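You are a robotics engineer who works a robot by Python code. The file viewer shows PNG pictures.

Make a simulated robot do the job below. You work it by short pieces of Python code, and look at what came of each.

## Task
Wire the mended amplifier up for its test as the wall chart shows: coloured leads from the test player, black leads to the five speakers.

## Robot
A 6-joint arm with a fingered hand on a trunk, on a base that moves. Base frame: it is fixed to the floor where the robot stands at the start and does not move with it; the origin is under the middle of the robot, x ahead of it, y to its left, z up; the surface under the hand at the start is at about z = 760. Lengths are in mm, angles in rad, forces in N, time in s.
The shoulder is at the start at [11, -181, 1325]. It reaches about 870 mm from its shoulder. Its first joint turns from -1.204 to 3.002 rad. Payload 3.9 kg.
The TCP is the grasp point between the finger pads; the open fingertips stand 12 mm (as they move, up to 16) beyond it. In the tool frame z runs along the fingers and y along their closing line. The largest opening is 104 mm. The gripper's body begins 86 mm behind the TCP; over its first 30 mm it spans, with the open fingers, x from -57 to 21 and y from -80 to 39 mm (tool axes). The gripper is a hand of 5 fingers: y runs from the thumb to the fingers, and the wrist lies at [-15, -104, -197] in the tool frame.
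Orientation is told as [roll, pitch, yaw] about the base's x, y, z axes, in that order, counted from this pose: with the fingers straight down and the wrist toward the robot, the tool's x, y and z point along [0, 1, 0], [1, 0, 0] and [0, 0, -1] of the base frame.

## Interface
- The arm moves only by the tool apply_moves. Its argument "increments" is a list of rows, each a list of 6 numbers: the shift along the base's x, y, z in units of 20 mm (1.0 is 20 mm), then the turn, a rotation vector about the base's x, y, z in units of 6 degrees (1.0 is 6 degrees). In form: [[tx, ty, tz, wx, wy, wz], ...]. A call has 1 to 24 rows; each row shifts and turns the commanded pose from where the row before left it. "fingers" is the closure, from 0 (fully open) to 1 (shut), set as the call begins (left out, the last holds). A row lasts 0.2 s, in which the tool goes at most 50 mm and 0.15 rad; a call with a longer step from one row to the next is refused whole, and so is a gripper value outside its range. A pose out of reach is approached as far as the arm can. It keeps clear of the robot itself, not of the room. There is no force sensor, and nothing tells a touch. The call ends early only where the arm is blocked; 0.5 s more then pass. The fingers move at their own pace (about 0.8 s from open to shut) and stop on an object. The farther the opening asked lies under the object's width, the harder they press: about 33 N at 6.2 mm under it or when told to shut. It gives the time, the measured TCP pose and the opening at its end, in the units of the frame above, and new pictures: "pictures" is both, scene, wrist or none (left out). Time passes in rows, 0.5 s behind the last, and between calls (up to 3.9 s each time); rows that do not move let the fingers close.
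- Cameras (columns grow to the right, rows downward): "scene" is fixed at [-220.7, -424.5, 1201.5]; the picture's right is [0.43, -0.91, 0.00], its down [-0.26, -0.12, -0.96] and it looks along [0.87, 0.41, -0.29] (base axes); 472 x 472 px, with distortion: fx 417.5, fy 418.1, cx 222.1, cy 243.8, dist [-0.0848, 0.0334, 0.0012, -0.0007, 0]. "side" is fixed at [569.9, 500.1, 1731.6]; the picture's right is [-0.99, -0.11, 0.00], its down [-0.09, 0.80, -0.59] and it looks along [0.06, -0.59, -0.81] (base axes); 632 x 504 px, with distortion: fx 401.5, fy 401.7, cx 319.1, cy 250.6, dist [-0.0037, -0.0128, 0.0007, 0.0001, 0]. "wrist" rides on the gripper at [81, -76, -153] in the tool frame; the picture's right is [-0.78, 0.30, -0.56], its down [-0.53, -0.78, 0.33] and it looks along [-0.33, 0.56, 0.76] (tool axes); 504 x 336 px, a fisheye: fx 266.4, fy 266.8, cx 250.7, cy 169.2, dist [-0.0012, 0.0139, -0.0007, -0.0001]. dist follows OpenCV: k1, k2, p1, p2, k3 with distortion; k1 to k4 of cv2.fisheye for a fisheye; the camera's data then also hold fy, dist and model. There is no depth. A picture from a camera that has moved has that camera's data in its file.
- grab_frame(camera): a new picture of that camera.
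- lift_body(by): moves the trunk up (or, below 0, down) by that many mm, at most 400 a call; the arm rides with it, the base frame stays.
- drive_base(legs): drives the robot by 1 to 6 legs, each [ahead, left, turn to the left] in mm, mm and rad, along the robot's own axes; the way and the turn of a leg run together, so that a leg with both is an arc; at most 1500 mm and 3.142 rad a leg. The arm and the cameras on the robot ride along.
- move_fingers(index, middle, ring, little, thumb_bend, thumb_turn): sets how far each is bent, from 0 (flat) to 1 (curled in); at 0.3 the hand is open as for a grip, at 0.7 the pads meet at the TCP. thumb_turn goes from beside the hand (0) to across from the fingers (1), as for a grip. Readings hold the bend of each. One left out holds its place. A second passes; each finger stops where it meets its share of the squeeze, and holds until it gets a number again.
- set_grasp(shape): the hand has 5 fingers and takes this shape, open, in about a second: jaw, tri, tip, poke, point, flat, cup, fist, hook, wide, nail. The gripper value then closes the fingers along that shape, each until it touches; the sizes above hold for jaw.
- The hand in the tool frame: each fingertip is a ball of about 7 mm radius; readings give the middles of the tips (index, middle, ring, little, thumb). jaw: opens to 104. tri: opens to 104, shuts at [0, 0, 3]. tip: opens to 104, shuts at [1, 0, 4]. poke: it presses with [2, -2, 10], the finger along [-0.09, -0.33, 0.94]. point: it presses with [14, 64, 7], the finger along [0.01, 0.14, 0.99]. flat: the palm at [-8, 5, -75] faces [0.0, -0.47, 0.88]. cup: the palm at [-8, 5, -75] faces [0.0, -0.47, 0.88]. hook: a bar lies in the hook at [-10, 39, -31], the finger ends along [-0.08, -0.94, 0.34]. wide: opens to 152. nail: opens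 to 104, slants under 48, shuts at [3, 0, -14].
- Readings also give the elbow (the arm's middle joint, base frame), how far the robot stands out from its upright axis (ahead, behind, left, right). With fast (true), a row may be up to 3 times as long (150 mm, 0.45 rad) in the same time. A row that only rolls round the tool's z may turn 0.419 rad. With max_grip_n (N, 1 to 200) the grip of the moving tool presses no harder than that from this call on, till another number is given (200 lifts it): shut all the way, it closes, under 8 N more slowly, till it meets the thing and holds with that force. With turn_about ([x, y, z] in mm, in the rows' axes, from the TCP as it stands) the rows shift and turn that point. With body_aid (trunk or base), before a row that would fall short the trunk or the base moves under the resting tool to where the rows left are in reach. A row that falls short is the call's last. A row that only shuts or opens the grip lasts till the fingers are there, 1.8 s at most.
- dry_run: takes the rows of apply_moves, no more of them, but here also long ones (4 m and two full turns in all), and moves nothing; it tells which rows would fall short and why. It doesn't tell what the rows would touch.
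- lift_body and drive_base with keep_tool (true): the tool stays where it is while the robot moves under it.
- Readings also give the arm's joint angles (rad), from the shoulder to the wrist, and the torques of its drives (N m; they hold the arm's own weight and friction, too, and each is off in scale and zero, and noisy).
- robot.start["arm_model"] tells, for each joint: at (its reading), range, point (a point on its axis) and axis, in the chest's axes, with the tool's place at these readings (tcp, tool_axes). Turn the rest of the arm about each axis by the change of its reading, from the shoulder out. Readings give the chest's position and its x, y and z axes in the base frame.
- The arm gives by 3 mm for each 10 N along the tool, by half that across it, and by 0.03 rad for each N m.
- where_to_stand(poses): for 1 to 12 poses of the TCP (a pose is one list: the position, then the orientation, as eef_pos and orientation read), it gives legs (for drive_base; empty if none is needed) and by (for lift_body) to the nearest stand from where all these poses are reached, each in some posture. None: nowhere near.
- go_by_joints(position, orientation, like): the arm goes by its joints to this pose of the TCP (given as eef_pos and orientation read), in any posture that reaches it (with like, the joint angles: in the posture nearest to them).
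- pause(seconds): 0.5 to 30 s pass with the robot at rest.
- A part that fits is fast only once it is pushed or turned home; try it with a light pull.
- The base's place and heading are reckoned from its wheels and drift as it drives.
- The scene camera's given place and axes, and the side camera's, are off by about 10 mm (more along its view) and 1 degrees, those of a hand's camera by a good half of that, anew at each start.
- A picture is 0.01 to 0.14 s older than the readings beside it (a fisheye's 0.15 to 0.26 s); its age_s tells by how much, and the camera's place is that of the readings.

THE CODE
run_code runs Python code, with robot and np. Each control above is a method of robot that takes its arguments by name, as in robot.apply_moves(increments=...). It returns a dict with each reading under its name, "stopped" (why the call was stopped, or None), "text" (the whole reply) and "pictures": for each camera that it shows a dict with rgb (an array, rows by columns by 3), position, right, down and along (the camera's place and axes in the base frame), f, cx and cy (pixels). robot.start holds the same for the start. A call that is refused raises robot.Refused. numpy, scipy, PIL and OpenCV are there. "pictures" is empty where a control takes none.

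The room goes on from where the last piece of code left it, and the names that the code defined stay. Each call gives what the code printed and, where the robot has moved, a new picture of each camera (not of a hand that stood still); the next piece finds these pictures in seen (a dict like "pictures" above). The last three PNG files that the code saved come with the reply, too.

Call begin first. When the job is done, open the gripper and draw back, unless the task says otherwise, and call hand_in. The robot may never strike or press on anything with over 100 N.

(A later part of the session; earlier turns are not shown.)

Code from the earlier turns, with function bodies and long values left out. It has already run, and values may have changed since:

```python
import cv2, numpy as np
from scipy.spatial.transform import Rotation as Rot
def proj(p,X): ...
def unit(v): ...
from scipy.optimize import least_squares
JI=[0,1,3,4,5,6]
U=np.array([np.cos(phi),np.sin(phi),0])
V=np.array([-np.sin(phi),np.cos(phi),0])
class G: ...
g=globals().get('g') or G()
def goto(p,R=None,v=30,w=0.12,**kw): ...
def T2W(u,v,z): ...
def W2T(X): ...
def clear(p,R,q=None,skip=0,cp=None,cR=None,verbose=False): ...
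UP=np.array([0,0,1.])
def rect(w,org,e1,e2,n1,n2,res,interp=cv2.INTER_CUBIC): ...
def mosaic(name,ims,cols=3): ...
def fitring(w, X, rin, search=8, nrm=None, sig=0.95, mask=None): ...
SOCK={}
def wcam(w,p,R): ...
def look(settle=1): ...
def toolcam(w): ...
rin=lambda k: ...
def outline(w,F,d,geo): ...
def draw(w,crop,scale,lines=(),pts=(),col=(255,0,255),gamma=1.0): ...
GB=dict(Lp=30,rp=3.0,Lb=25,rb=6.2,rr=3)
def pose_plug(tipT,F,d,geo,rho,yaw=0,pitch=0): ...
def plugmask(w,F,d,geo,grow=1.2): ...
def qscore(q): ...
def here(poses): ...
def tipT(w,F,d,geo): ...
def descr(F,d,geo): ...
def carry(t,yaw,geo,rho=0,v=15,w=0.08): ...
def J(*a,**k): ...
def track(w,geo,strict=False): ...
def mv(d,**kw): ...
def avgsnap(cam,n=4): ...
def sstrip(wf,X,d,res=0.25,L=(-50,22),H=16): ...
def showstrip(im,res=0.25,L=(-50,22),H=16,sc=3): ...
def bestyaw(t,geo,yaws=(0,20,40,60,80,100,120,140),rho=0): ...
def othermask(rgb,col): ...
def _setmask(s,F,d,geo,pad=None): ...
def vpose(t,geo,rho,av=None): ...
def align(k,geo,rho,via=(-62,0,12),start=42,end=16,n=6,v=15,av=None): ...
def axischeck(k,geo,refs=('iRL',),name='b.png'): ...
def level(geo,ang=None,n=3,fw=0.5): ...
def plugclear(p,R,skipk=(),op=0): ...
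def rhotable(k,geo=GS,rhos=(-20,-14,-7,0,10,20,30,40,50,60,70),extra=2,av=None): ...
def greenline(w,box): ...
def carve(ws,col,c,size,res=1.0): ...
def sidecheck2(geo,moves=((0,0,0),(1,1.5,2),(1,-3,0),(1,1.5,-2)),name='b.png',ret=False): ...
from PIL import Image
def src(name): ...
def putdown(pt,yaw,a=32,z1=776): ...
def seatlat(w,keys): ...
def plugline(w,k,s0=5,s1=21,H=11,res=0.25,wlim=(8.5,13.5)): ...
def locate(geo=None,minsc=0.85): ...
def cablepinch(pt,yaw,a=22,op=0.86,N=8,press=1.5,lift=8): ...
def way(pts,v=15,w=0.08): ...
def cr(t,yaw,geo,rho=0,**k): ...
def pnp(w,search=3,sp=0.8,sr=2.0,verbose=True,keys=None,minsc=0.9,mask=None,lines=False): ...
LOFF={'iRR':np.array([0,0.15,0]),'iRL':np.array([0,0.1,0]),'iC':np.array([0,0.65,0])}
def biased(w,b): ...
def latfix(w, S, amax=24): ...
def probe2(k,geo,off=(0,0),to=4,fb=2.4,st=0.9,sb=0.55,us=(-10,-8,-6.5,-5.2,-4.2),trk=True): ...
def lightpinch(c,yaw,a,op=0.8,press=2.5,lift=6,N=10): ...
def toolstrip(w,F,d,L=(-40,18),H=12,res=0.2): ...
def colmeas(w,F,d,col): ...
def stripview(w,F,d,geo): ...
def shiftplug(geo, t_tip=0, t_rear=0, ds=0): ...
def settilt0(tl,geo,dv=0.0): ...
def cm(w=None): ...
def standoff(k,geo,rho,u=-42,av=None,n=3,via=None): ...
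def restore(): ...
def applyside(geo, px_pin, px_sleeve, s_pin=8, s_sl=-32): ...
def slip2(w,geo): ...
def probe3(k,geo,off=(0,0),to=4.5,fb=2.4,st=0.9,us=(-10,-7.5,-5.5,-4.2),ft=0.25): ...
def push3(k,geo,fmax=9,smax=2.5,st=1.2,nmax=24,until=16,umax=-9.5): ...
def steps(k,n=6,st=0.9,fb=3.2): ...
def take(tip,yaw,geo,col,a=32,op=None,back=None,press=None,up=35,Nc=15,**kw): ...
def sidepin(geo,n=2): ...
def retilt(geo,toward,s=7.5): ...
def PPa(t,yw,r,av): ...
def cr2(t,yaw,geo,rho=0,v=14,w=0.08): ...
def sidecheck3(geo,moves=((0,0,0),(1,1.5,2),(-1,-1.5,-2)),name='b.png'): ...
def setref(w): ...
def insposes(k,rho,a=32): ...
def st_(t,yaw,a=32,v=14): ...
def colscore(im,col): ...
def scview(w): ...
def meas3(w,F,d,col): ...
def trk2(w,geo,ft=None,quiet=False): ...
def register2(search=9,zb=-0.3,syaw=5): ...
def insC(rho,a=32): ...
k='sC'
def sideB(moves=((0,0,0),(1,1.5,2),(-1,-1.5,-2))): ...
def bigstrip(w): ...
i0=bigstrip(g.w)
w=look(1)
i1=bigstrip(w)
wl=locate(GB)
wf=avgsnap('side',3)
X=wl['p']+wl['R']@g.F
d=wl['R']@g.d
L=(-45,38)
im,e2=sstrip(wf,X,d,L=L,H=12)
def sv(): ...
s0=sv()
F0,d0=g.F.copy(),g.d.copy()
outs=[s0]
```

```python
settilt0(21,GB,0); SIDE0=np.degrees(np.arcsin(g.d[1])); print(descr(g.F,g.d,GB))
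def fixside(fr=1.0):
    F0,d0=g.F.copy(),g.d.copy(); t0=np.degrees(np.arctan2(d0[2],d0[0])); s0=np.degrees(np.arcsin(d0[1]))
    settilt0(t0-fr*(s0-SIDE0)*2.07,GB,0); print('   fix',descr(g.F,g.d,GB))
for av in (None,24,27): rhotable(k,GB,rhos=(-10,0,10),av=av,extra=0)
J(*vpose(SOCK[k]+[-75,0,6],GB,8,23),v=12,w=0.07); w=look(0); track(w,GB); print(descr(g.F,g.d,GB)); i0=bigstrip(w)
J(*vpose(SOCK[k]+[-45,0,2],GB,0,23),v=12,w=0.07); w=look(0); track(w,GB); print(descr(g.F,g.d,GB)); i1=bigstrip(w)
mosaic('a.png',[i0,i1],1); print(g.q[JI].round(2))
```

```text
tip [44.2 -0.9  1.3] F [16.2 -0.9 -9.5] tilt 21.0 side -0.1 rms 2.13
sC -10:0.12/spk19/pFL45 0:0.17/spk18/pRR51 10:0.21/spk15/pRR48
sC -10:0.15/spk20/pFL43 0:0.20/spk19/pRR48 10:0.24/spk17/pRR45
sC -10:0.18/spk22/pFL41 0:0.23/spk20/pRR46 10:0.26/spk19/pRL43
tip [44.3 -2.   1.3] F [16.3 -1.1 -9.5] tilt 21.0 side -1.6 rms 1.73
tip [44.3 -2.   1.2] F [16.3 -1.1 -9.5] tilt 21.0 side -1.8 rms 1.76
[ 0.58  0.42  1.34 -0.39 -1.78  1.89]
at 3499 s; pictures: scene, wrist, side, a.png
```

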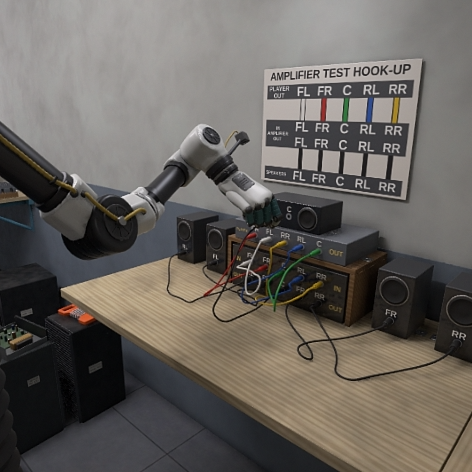

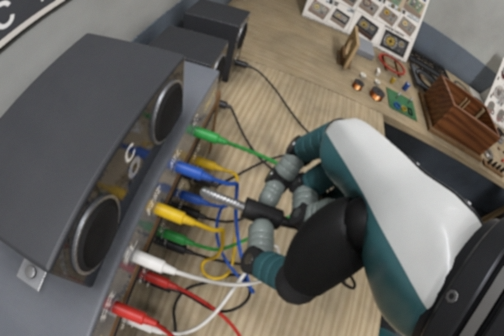

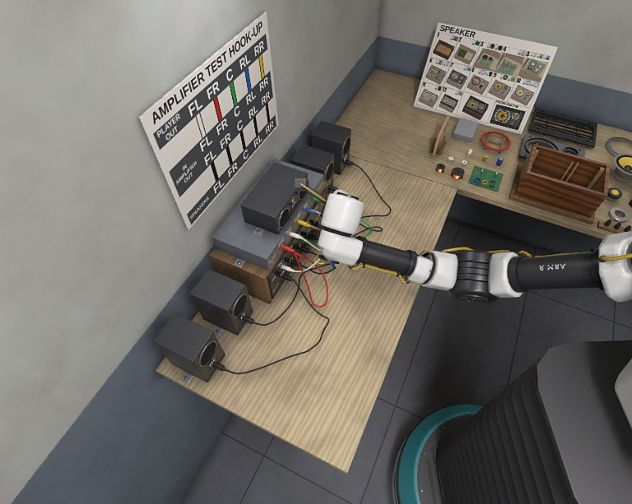

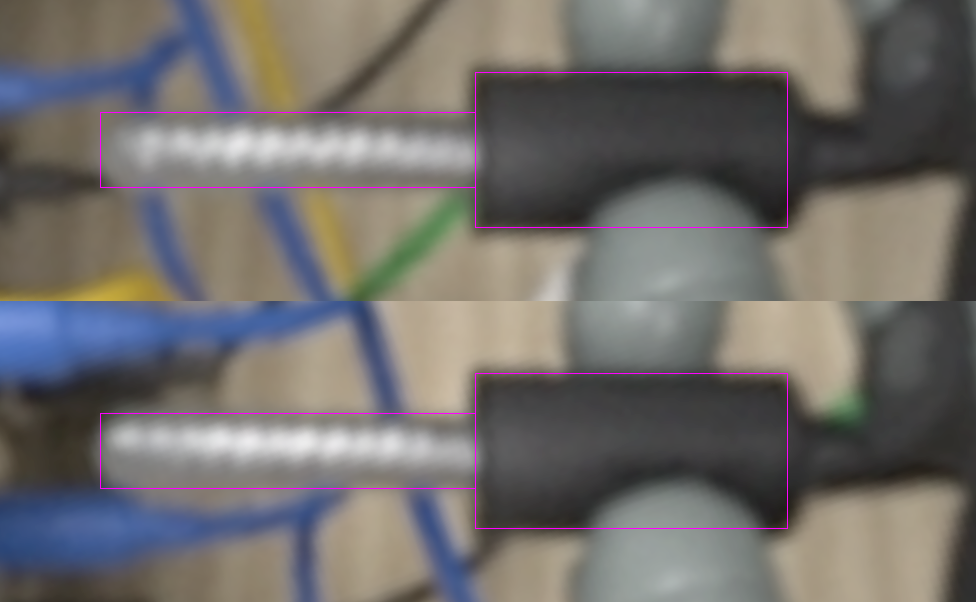

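```python
fixside(0.7); rho=0
est=align(k,GB,rho,via=None,start=36,end=14,n=5)
Image.fromarray(bigstrip(g.w)).save('b.png'); print(latfix(g.wal,SOCK[k],amax=30))
```

```text
fix tip [43.6 -1.1  3. ] F [16.1 -0.8 -8.9] tilt 23.5 side -0.6 rms 1.76
 rings 0 tip [43.8 -0.9  3.2] F [16.3 -0.8 -8.7] tilt 23.4 side -0.3 rms 1.96 | rel [-40.5  -0.4  -0.5] ang [-0.5  0.3]
Traceback (most recent call last):
  File "code443", line 2, in <module>
    est=align(k,GB,rho,via=None,start=36,end=14,n=5)
TypeError: sv() takes 0 positional arguments but 4 were given
at 3500 s; pictures: scene, wrist, side
```

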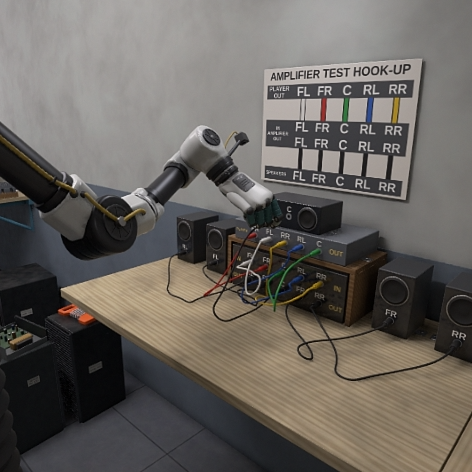

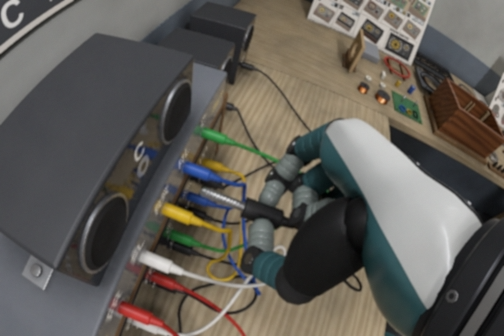

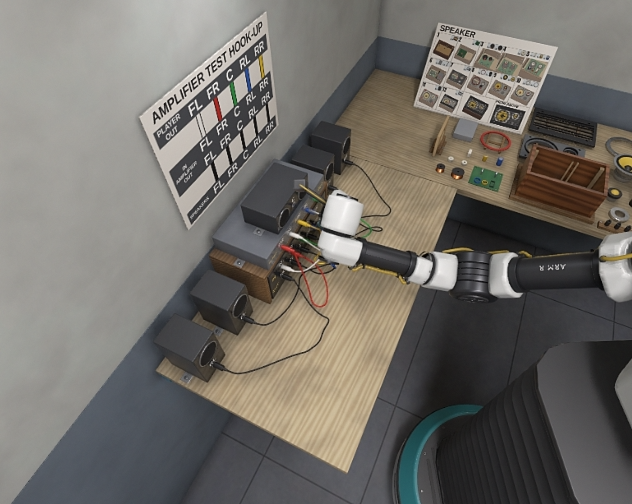

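```python
del sv; print(src('sv')); exec(src('sv'))
w=look(1); X=T2W(*SOCK[k]); f=fitring(w,X,rin(k),search=4); print({a:b for a,b in f.items() if a in ('sc','uv')} if f else None, proj(w,X))
print(latfix(biased(w,np.zeros(3)),SOCK[k],amax=30))
im=rect(w,X,-V,-UP,500,500,0.1); im=np.clip(255*(im/255.)**0.7,0,255).astype(np.uint8).copy(); cv2.circle(im,(250,250),70,(255,0,255),1); cv2.circle(im,(250,250),30,(255,0,255),1)
mosaic('a.png',[im,draw(w,(105,125,205,225),5,gamma=0.7)],2)
```

```text
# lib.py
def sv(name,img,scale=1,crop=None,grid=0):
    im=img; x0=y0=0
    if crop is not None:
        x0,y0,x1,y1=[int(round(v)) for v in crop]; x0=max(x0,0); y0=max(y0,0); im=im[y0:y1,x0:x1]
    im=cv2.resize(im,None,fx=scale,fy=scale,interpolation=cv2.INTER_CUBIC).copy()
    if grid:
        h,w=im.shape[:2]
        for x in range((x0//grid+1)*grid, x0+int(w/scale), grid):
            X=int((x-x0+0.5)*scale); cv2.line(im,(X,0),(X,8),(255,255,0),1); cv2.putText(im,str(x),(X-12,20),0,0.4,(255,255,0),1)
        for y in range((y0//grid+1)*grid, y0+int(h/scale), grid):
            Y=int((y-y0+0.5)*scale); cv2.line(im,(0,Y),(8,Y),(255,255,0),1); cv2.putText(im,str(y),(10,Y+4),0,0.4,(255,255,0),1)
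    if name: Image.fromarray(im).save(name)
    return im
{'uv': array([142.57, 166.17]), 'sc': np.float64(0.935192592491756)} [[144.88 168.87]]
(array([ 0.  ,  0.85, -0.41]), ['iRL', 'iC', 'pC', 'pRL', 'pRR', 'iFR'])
at 3500 s; pictures: scene, wrist, side, a.png
```

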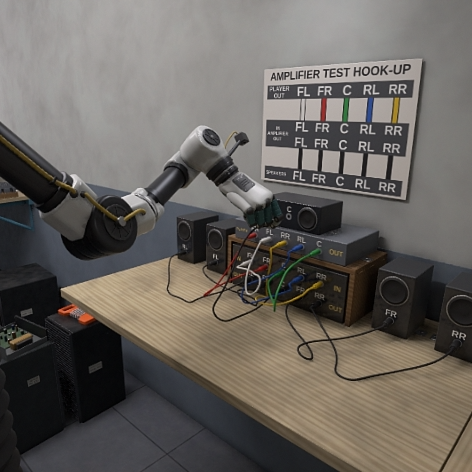

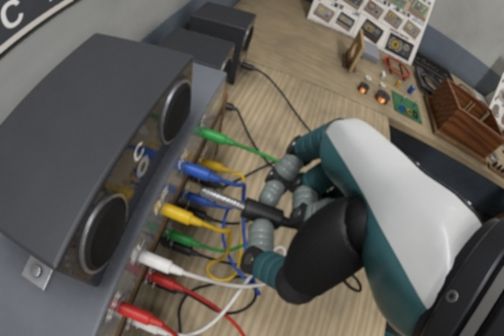

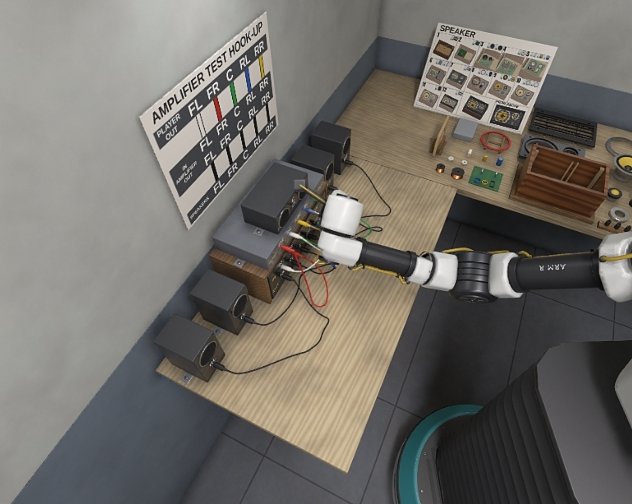

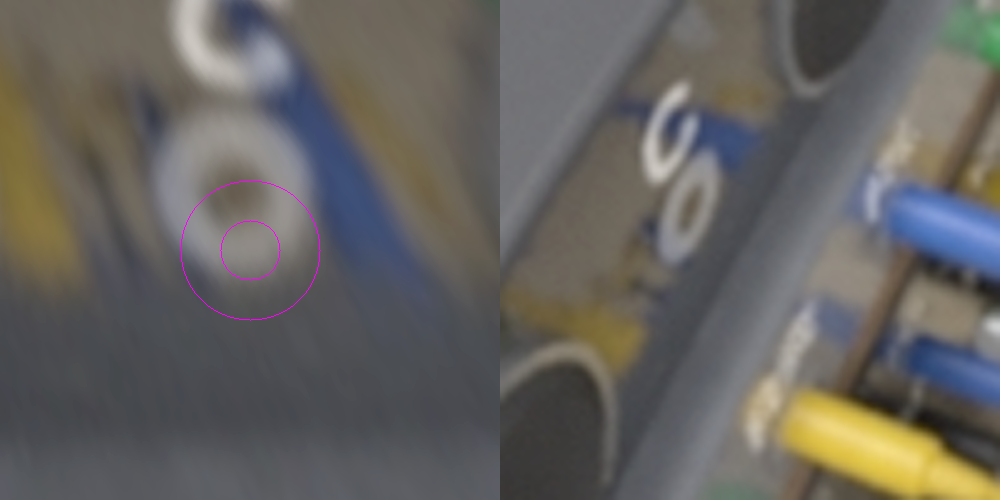

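```python
FR=[]
def grabring():
    w=look(1); f=fitring(w,T2W(*SOCK['sC']),rin('sC'),search=5); pl={k_:plugline(w,k_) for k_ in LOFF}
    FR.append((w,f,{a:b for a,b in pl.items() if b})); print('ring',None if not f else ((f['uv']-proj(w,T2W(*SOCK['sC']))[0]).round(2),round(f['sc'],2)),{a:round(b[0],2) for a,b in pl.items() if b})
grabring()
for d_ in ((-25,0,0),(-35,0,0),(-35,0,0)):
    mv(d_,n=4); grabring()
def solveb(fr,ring=True,lines=True,rot=False):
    def f(x):
        r=[]
        for w,fi,pl in fr:
            b=x[0]*U+x[1]*V+x[2]*UP; R=Rot.from_rotvec((x[3]*U+x[4]*V+x[5]*UP)/1000).as_matrix()@w['R']; m=wcam(dict(w),w['p']+b,R)
            if ring and fi and fi['sc']>0.85: r+=list((proj(m,T2W(*SOCK['sC']))[0]-fi['uv'])/0.4)
            if lines:
                for k_,(c,X,e,wd) in pl.items():
                    q=proj(w,np.array([X+c*e,X+c*e+U,X+(c+1)*e])); a=unit(q[1]-q[0]); n=np.array([-a[1],a[0]]); n=n/abs(n@(q[2]-q[0]))
                    r.append((proj(m,X+LOFF[k_][1]*V)[0]-q[0])@n/0.5)
        return np.r_[r,x[:3]/5,x[3:]/(np.array([3,3,6]) if rot else 0.01)]
    s=least_squares(f,np.zeros(6),loss='soft_l1'); return s.x.round(2),np.sqrt(np.diag(np.linalg.inv(s.jac.T@s.jac)))[:3].round(2)
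print('ring only',solveb(FR,lines=False)); print('lines only',solveb(FR,ring=False)); print('both',solveb(FR)); print('both rot',solveb(FR,rot=True))
for f_ in FR: print(solveb([f_],rot=True))
```

```text
ring (array([-2.37, -2.92]), np.float64(0.95)) {'iRR': 1.35, 'iRL': 0.74, 'iC': 0.34, 'pC': 1.07, 'pRL': 0.48, 'pRR': 1.19, 'iFR': 0.54, 'pFR': 1.84}
ring (array([-2.49, -1.33]), np.float64(0.97)) {'iRR': 0.28, 'iRL': 0.52, 'pC': 0.22, 'pRL': -0.41, 'iFR': -0.37, 'pFR': 0.54}
ring (array([-0.04, -2.81]), np.float64(0.98)) {'iRR': 2.44, 'iRL': 2.39, 'pC': 1.68, 'pRL': 1.67, 'pRR': 1.76, 'iFR': 1.58, 'pFR': 2.35}
ring (array([-1.58, -1.55]), np.float64(0.98)) {'iRR': 1.2, 'iRL': 0.83, 'pC': 0.58, 'pRL': 0.74, 'iFR': 0.16, 'pFR': 0.98}
ring only (array([-2.49,  1.01, -0.16, -0.  , -0.  , -0.  ]), array([0.73, 0.67, 1.2 ]))
lines only (array([-0.51,  1.16, -0.16, -0.  ,  0.  ,  0.  ]), array([5.04, 0.28, 0.6 ]))
both (array([-2.56,  1.14, -0.12, -0.  ,  0.  ,  0.  ]), array([0.38, 0.26, 0.54]))
both rot (array([-2.56,  1.05, -0.11, -0.05,  0.15,  0.82]), array([0.39, 0.47, 0.66]))
(array([-2.52,  1.25, -0.23, -0.85, -0.  ,  0.1 ]), array([0.58, 0.71, 1.17]))
(array([-2.38,  0.3 ,  0.04,  0.61, -0.03, -0.2 ]), array([0.66, 0.75, 1.02]))
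(array([-1.6 ,  2.21, -0.19,  1.44, -0.07, -0.31]), array([0.83, 0.88, 0.98]))
(array([-2.4 ,  0.78, -0.34,  1.1 , -0.06, -0.59]), array([1.12, 1.09, 1.08]))
at 3505 s; pictures: scene, wrist, side
```

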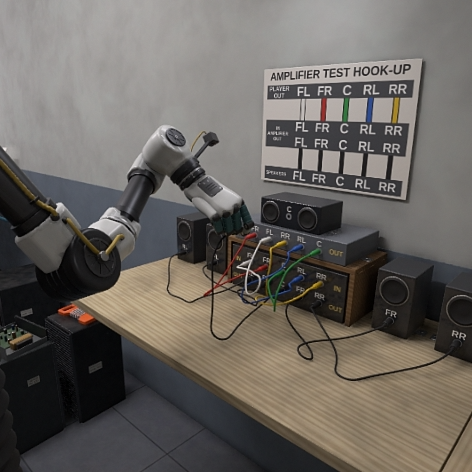

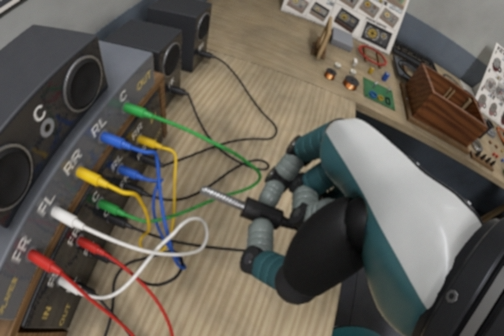

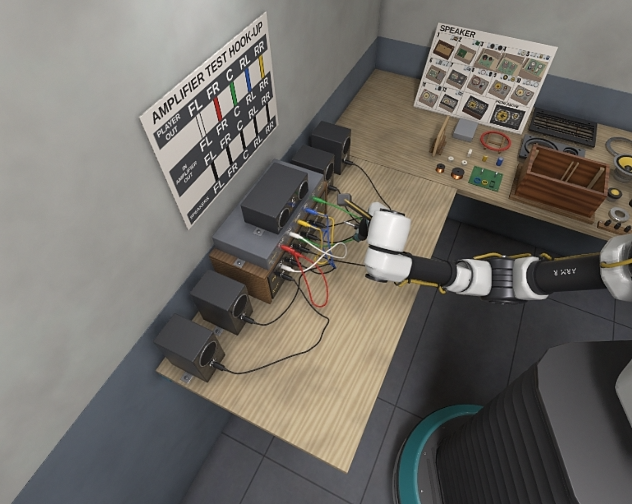

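```python
B0=np.array([-2.5,1.1,-0.2]); g.bias=B0.copy(); g.rho=0; S=SOCK[k]
w=look(0); track(w,GB); print(descr(g.F,g.d,GB)); fixside(0.6); settilt0(np.degrees(np.arctan2(g.d[2],g.d[0])),GB,0.7); SIDE0=np.degrees(np.arcsin(g.d[1]))
goto(*vpose(S+[-40,0,0]-B0,GB,0),v=10,w=0.05); H=[]; c=np.zeros(3); g.est=np.zeros(3)
def obsB():
    w=biased(look(),B0); track(g.w,GB); fixside(0.6); globals()['SIDE0']=np.degrees(np.arcsin(g.d[1]))
    d,ks=latfix(w,S,amax=30); f=fitring(w,T2W(*S),rin('sC'),search=3,mask=plugmask(g.w,g.F,g.d,GB)); dr=None
    if f and f['sc']>0.85:
        X=T2W(*S); rv=unit(X-w['position']); e=unit(np.cross(rv,U)); q=proj(w,np.array([X,X+e,X+U])); a=np.linalg.solve(np.c_[q[1]-q[0],q[2]-q[0]],f['uv']-q[0])
        dr=-(a[0]*np.array([0,e@V,e@UP])+a[1]*np.array([1,0,0]))
    dd=dr if dr is not None else (d if d is not None else np.zeros(3))
    if dr is not None and d is not None: dd=np.r_[dr[0],0.7*dr[1:]+0.3*d[1:]]
    H.append((w,c.copy(),dd)); R_=[tipT(x,g.F,g.d,GB)-S-cc+x_ for x,cc,x_ in H]; wt=[0.7**(len(H)-i) for i in range(len(H))]
    g.est=np.average(R_,0,wt)+c; print('  rel',(R_[-1]+c).round(1),'est',g.est.round(1),'ring',None if dr is None else dr.round(1),'lat',None if d is None else d.round(1))
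obsB()
for u in (-30,-22,-16,-12):
    e=g.est; d_=np.array([u-e[0],-e[1],-e[2]]); mv(d_,n=2); c+=d_; obsB()
mosaic('a.png',[bigstrip(g.w),draw(g.w,(150,140,310,240),6,outline(toolcam(g.w),g.F,g.d,GB),gamma=0.75)],1)
```

```text
tip [43.9  0.5  3.2] F [16.4 -0.3 -8.7] tilt 23.4 side 1.6 rms 1.65
   fix tip [44.5 -0.2  1.7] F [16.6 -0.6 -9.2] tilt 21.4 side 0.6 rms 1.65
   fix tip [46.1  1.3 -1.5] F [17.2  0.1 -9.7] tilt 16.0 side 2.2 rms 2.87
  rel [-38.7  -1.7   2.7] est [-38.7  -1.7   2.7] ring [ 0.  -0.7  0.3] lat [-0.  -0.6  0.3]
   fix tip [45.8  0.8 -1. ] F [17.  -0.3 -9.5] tilt 16.6 side 2.1 rms 2.57
  rel [-30.4   1.    0.5] est [-30.3   0.8   0.1] ring [ 0.2 -0.7  0.3] lat [ 0.  -0.6  0.3]
   fix tip [45.3  0.4 -0.7] F [16.7 -0.6 -9.4] tilt 17.0 side 1.9 rms 2.30
  rel [-22.6   0.4   0.4] est [-22.4   0.4  -0.1] ring [-0.1 -0.5  0.3] lat [ 0.  -0.3  0.1]
   fix tip [45.1  0.5 -0.7] F [16.5 -0.4 -9.6] tilt 17.3 side 1.8 rms 2.58
  rel [-16.2  -0.5  -0.7] est [-16.2  -0.3  -0.3] ring [-0.1 -0.   0. ] lat [-0.   0.1 -0.1]
   fix tip [45.   0.5 -1. ] F [16.3 -0.5 -9.7] tilt 16.9 side 2.0 rms 2.44
  rel [-12.7   0.3   0.5] est [-12.4   0.1   0.3] ring [ 0.1 -0.1  0. ] lat [-0.  -0.1  0. ]
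Traceback (most recent call last):
  File "code446", line 17, in <module>
    mosaic('a.png',[bigstrip(g.w),draw(g.w,(150,140,310,240),6,outline(toolcam(g.w),g.F,g.d,GB),gamma=0.75)],1)
    ~~~~~~^^^^^^^^^^^^^^^^^^^^^^^^^^^^^^^^^^^^^^^^^^^^^^^^^^^^^^^^^^^^^^^^^^^^^^^^^^^^^^^^^^^^^^^^^^^^^^^^^^^^^
ValueError: all the input array dimensions except for the concatenation axis must match exactly, but along dimension 1, the array at index 0 has size 976 and the array at index 1 has size 960
at 3514 s; pictures: scene, wrist, side
```

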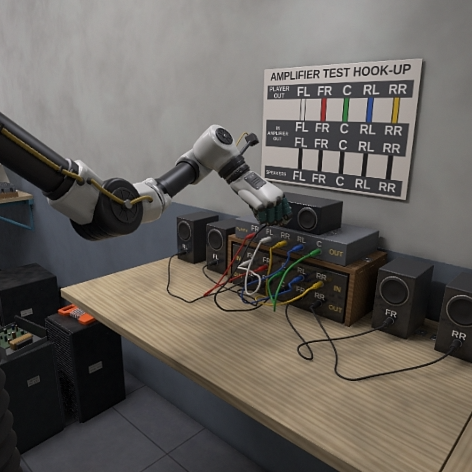

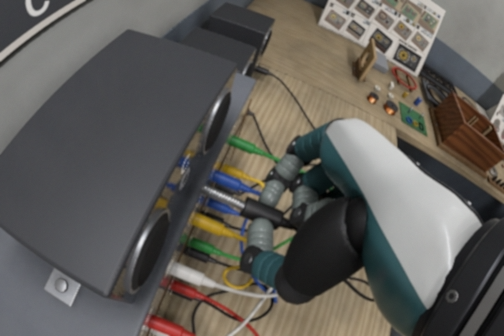

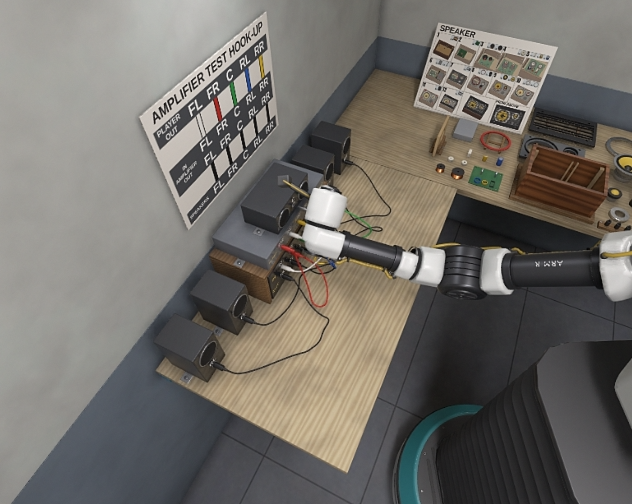

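```python
print(src('sstrip')); print(src('avgsnap'))
Image.fromarray(bigstrip(g.w)).save('a.png')
wl=biased(look(0),B0); ws=avgsnap('scene',4); X=wl['p']+wl['R']@g.F; d=wl['R']@g.d
q=proj(ws,np.array([X,X+30*d,T2W(*S)])); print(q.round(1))
cx,cy=q[1]; im=sv(None,ws['rgb'],16,(int(cx)-22,int(cy)-15,int(cx)+22,int(cy)+15)); im=np.clip(255*(im/255.)**0.7,0,255).astype(np.uint8).copy()
for p_,col in zip(q,((255,0,255),(255,0,255),(0,255,0))): cv2.circle(im,(int((p_[0]-int(cx)+22+0.5)*16),int((p_[1]-int(cy)+15+0.5)*16)),4,col,1)
Image.fromarray(im).save('b.png')
```

```text
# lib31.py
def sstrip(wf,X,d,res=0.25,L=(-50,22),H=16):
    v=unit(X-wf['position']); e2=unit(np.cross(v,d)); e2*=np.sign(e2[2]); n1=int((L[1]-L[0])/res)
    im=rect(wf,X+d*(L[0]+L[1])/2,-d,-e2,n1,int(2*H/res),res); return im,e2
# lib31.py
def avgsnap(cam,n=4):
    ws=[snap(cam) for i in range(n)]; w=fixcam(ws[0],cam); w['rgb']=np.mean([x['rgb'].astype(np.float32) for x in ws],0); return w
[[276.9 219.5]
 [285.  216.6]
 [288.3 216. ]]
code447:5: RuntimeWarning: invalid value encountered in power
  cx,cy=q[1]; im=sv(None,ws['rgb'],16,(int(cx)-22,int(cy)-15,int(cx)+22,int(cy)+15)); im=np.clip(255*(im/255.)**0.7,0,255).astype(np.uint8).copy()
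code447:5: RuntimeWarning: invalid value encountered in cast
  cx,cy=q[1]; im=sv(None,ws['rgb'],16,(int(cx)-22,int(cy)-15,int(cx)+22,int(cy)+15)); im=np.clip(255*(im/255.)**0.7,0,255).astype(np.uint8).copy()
at 3514 s; pictures: a.png, b.png
```

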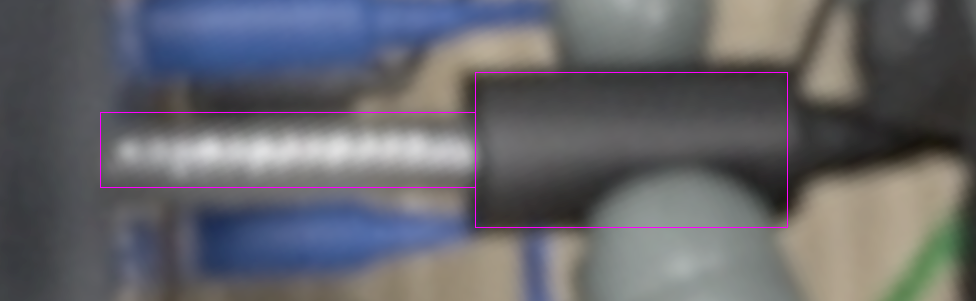

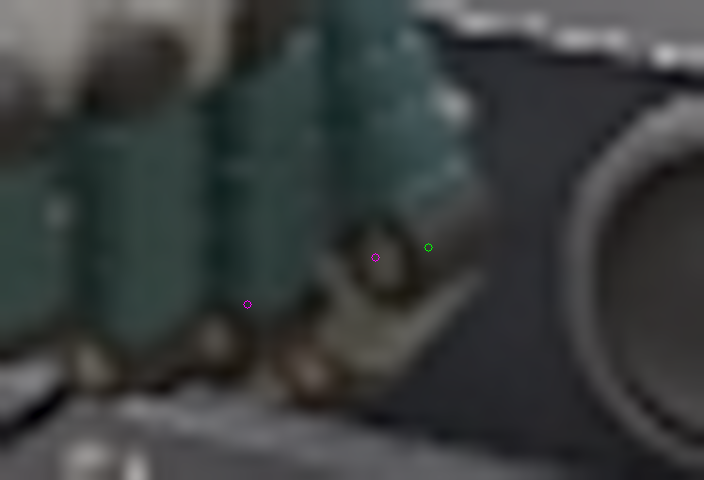

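```python
rhotable(k,GB,rhos=(12,16,20,24),av=19,extra=0)
mv((-14,0,0),n=2); rho=18; g.rho=rho
J(*vpose(S+[-28,0,0]-B0,GB,rho,19),v=8,w=0.05)
def twoview(n=3):
    global wl,wf,SIDE0
    wl=biased(look(),B0); track(g.w,GB); d,ks=latfix(wl,S,amax=30); f=fitring(wl,T2W(*S),rin('sC'),search=3,mask=plugmask(g.w,g.F,g.d,GB))
    if d is not None: wl=biased(g.w,B0+d)
    wf=avgsnap('side',n); print('lat',None if d is None else d.round(1),'ring',None if not f else ((f['uv']-proj(wl,T2W(*S))[0]).round(1),round(f['sc'],2)),descr(g.F,g.d,GB),'open',g.r['opening'])
    return sview()
def sview():
    X=wl['p']+wl['R']@g.F; d=wl['R']@g.d; im,e2=sstrip(wf,X,d,L=L,H=12); g.gain=-e2@unit(X-wl['position']); print('gain %.2f'%g.gain,'rel',(tipT(wl,g.F,g.d,GB)-S).round(1)); return showstrip(im,L=L)
Image.fromarray(twoview()).save('b.png'); Image.fromarray(bigstrip(g.w)).save('a.png')
```

```text
sC 12:0.22/spk12/pRL45 16:0.23/spk11/pRL43 20:0.24/spk10/pRL40 24:0.24/spk10/pRL38
lat [ 0.   0.4 -0.1] ring (array([-0.9, -0.5]), np.float64(0.86)) tip [45.5 -0.1 -0.7] F [16.8 -0.6 -9.5] tilt 16.9 side 0.9 rms 1.30 open 10.1
gain 0.49 rel [-26.4   1.1   1.9]
at 3518 s; pictures: scene, wrist, side, b.png, a.png
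```

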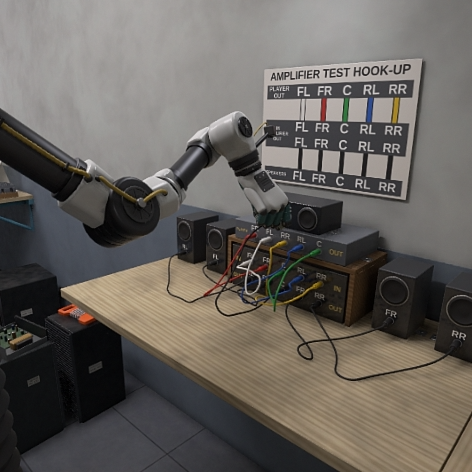

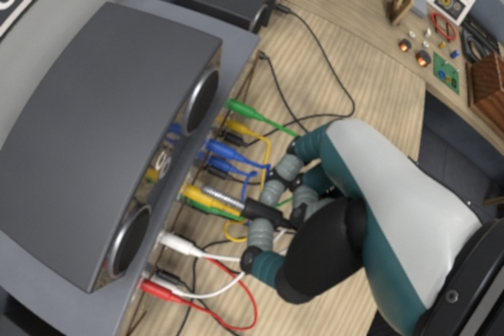

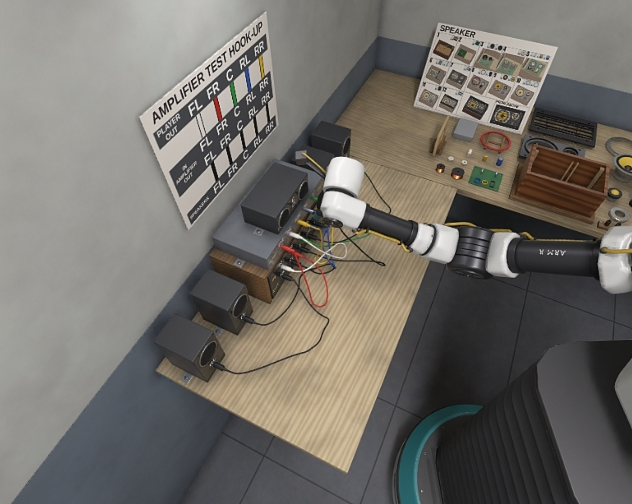

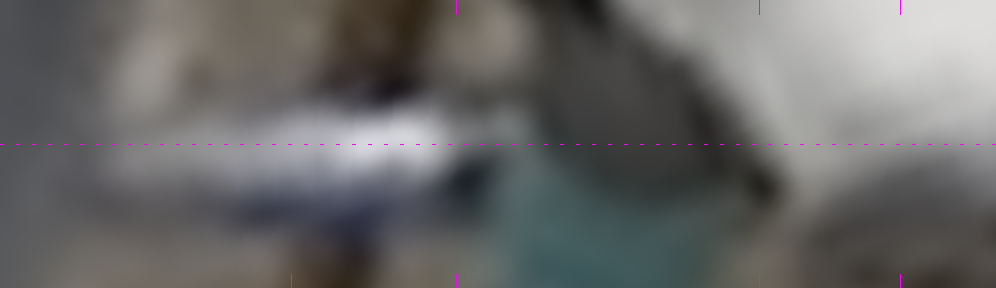

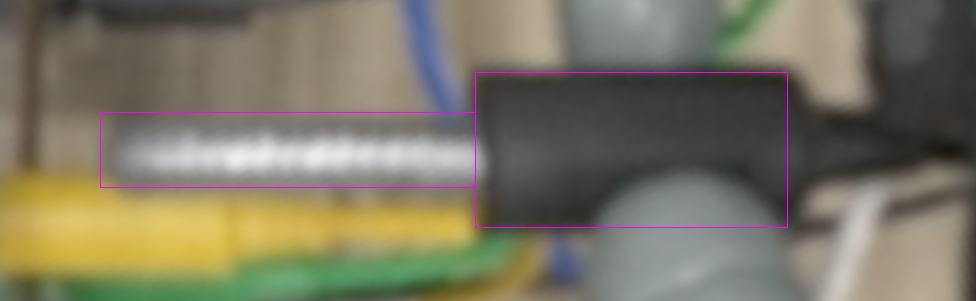

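```python
SV=[]
for m in ((0,0,0),(-3,1.5,2),(-3,-3,-4),(-3,1.5,2),(-3,2,-2),(-3,-2,2)):
    if any(m): mv(m)
    wl=biased(look(),B0); track(g.w,GB); d,ks=latfix(wl,S,amax=30)
    if d is not None: wl=biased(g.w,B0+d)
    SV.append((wl,avgsnap('side',2),g.F.copy(),g.d.copy(),g.w)); print(None if d is None else d.round(1),descr(g.F,g.d,GB))
def avgview(tl=None,dv=0):
    ims=[]; Fk,dk,FA,dA=g.F.copy(),g.d.copy(),g.FA.copy(),g.dA.copy()
    for wl_,wf_,F_,d_,_ in SV:
        g.F,g.d=F_.copy(),d_.copy()
        if tl is not None: settilt0(tl,GB,dv)
        X=wl_['p']+wl_['R']@g.F; im,e2=sstrip(wf_,X,wl_['R']@g.d,L=L,H=12); ims.append(im)
    g.F,g.d,g.FA,g.dA=Fk,dk,FA,dA; return ims
ims=avgview(); mosaic('b.png',[showstrip(np.mean(ims,0),L=L),showstrip(ims[3],L=L),showstrip(ims[5],L=L)],1)
Image.fromarray(np.mean([bigstrip(x[4]) for x in SV],0).astype(np.uint8)).save('a.png')
```

```text
[-0.   0.3 -0. ] tip [45.5 -0.2 -0.7] F [16.8 -0.6 -9.5] tilt 17.0 side 0.7 rms 1.25
[ 0.   0.5 -0.1] tip [45.6 -0.  -0.7] F [17.  -0.5 -9.4] tilt 16.9 side 1.0 rms 1.18
[-0.  -0.6  0.1] tip [45.6 -0.8 -0.8] F [16.8 -0.7 -9.6] tilt 16.9 side -0.1 rms 1.32
[-0. -0.  0.] tip [45.3 -0.8 -1. ] F [16.6 -0.7 -9.7] tilt 16.9 side -0.2 rms 2.16
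[ 0.  -0.4  0.1] tip [45.3 -0.5 -0.9] F [16.6 -0.6 -9.7] tilt 17.0 side 0.2 rms 1.27
[ 0.  -0.9  0.1] tip [45.4 -1.  -1.1] F [16.7 -0.6 -9.8] tilt 16.9 side -0.7 rms 1.43
at 3522 s; pictures: scene, wrist, side, b.png, a.png
```

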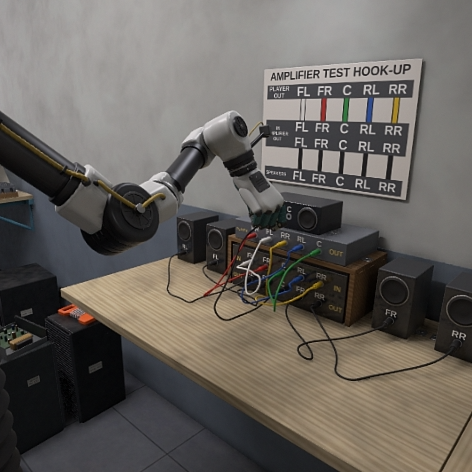

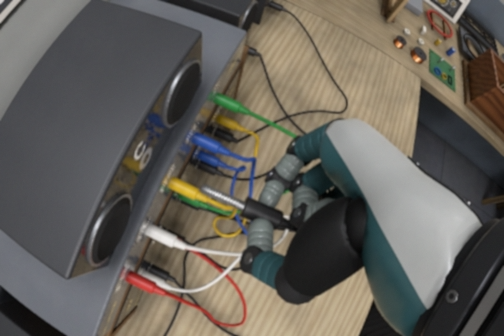

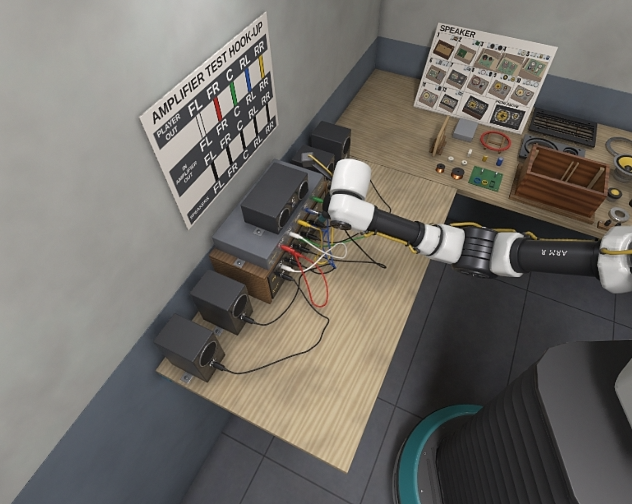

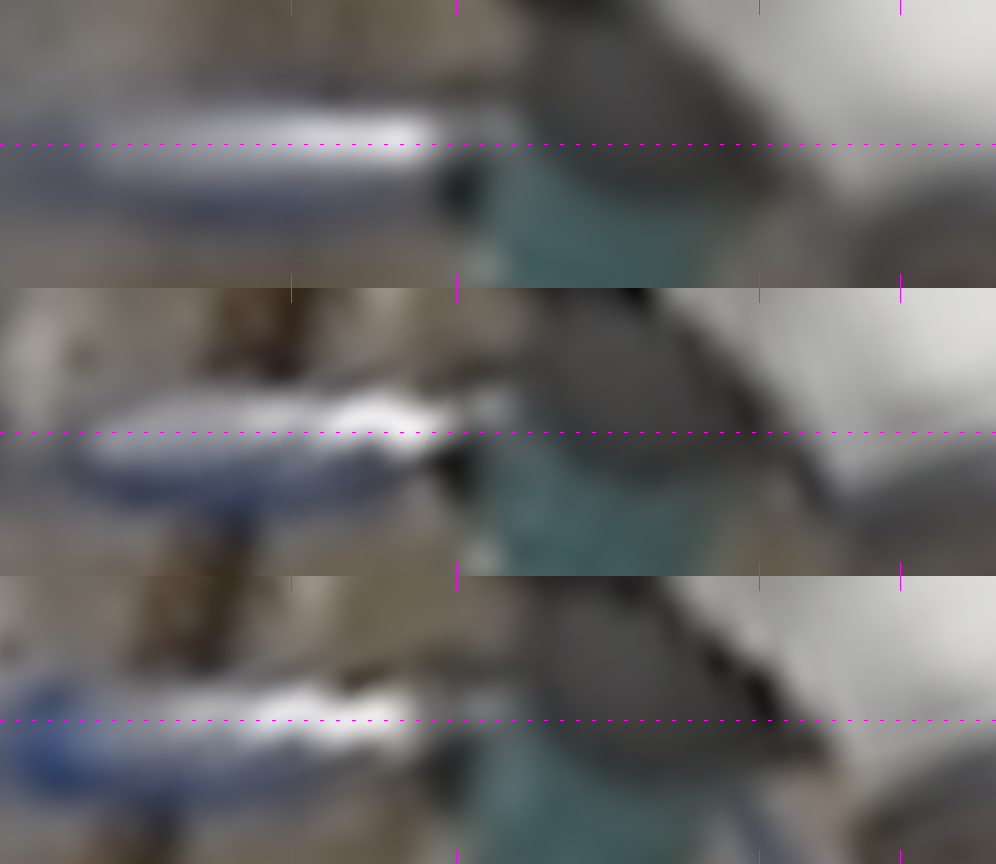

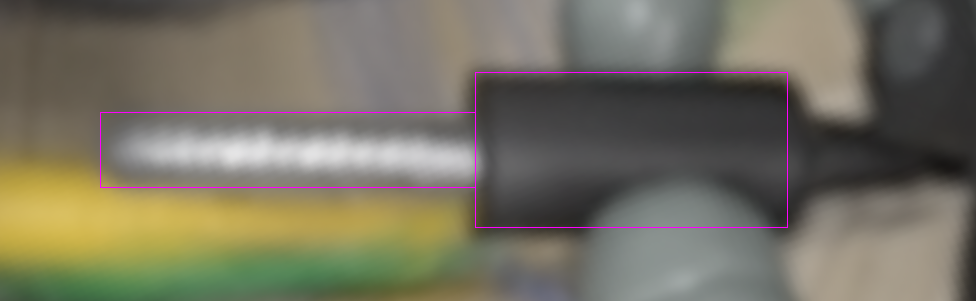

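```python
settilt0(19.2,GB,0); SIDE0=np.degrees(np.arcsin(g.d[1])); print(descr(g.F,g.d,GB)); g.bias=B0.copy()
H=[]; c=np.zeros(3); obsB()
for u in (-30,-22,-16,-11.5):
    e=g.est; d_=np.array([u-e[0],-e[1],-e[2]]); mv(d_,n=2); c+=d_; obsB()
Image.fromarray(twoview()).save('b.png'); Image.fromarray(draw(g.w,(150,140,310,240),6,outline(toolcam(g.w),g.F,g.d,GB),gamma=0.75)).save('a.png')
```

```text
tip [44.8 -0.1  0.6] F [16.5 -0.3 -9.3] tilt 19.2 side 0.4 rms 1.43
   fix tip [45.  -0.1  0.5] F [16.6 -0.3 -9.3] tilt 18.9 side 0.5 rms 1.52
  rel [-42.    1.6   0.7] est [-42.    1.6   0.7] ring [ 0.8 -1.1  0.2] lat [ 0.  -0.5  0.1]
   fix tip [45.2 -0.1  0.3] F [16.8 -0.5 -9.2] tilt 18.4 side 0.6 rms 1.26
  rel [-29.9  -0.4   1.2] est [-29.9  -0.2   0.8] ring [-0.7 -0.9  0.1] lat [ 0.  -0.5  0.1]
   fix tip [45.3 -0.2 -0.2] F [16.7 -0.6 -9.3] tilt 17.6 side 0.9 rms 1.30
  rel [-22.1   0.   -1.8] est [-22.1  -0.1  -0.5] ring [-0.3 -0.4  0.1] lat [-0.   0.1 -0. ]
   fix tip [44.9  0.1  0.4] F [16.5 -0.2 -9.3] tilt 18.8 side 0.5 rms 1.76
  rel [-16.   -0.6  -0.4] est [-16.1  -0.3  -0.6] ring [ 0.2 -1.5  0.2] lat [-0.  -1.5  0.2]
   fix tip [44.2  0.3  1.4] F [16.2  0.3 -9.3] tilt 20.9 side -0.1 rms 1.90
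  rel [-13.2  -0.1  -2.3] est [-12.3   0.1  -1.6] ring None lat [-0.  -1.   0.1]
lat [-0.  -1.1  0.2] ring None tip [44.3  0.5  1.6] F [16.3  0.3 -9.1] tilt 21.0 side 0.4 rms 1.55 open 10.1
gain 0.51 rel [-12.9  -0.1  -2.7]
at 3527 s; pictures: scene, wrist, side, b.png, a.png
```

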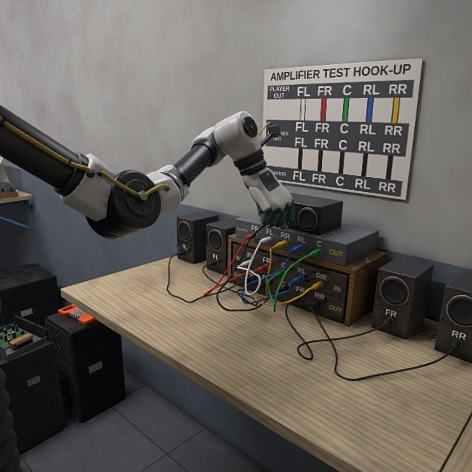

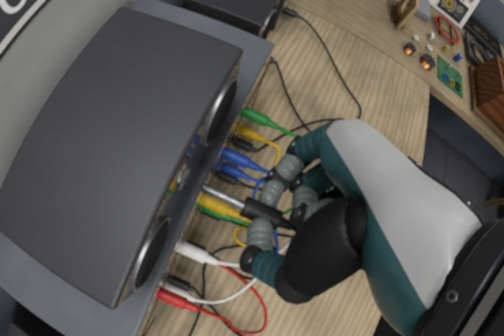

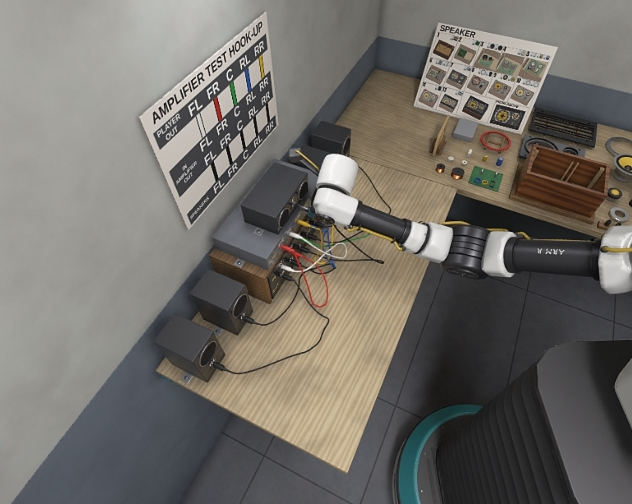

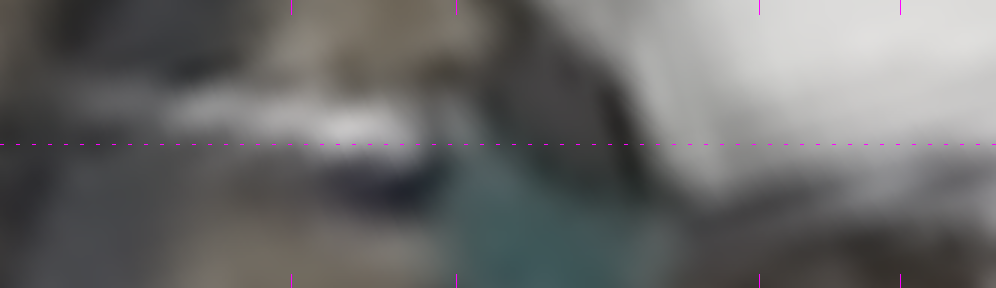

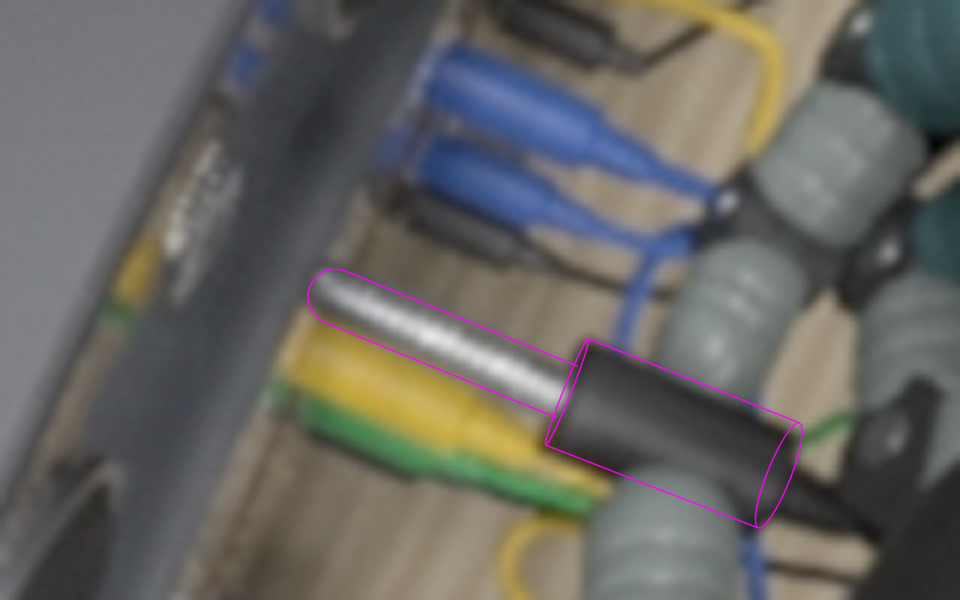

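```python
def axisviews(n=4):
    wl=biased(look(),B0); d,ks=latfix(wl,S,amax=30)
    if d is not None: wl=biased(g.w,B0+d)
    wf=avgsnap('side',n); LL=(-62,14); im,e2=sstrip(wf,T2W(*S),U,L=LL,H=12); a=showstrip(im,L=LL)
    im2,_=sstrip(wl,T2W(*S),U,L=LL,H=12); b=showstrip(im2.astype(np.float32),L=LL); print('side e2',np.round([e2@V,e2@UP],2),'wrist e2',np.round([_@V,_@UP],2),'lat',d)
    return a,b
a,b=axisviews(); mv((-4,0,0),n=2); a2,b2=axisviews(); mosaic('a.png',[a,a2,b2],1)
```

```text
side e2 [-0.79  0.62] wrist e2 [-0.99  0.14] lat [ 0.   -0.95  0.14]
side e2 [-0.79  0.62] wrist e2 [-0.99  0.14] lat [-0.    0.61 -0.08]
at 3529 s; pictures: scene, wrist, side, a.png
```

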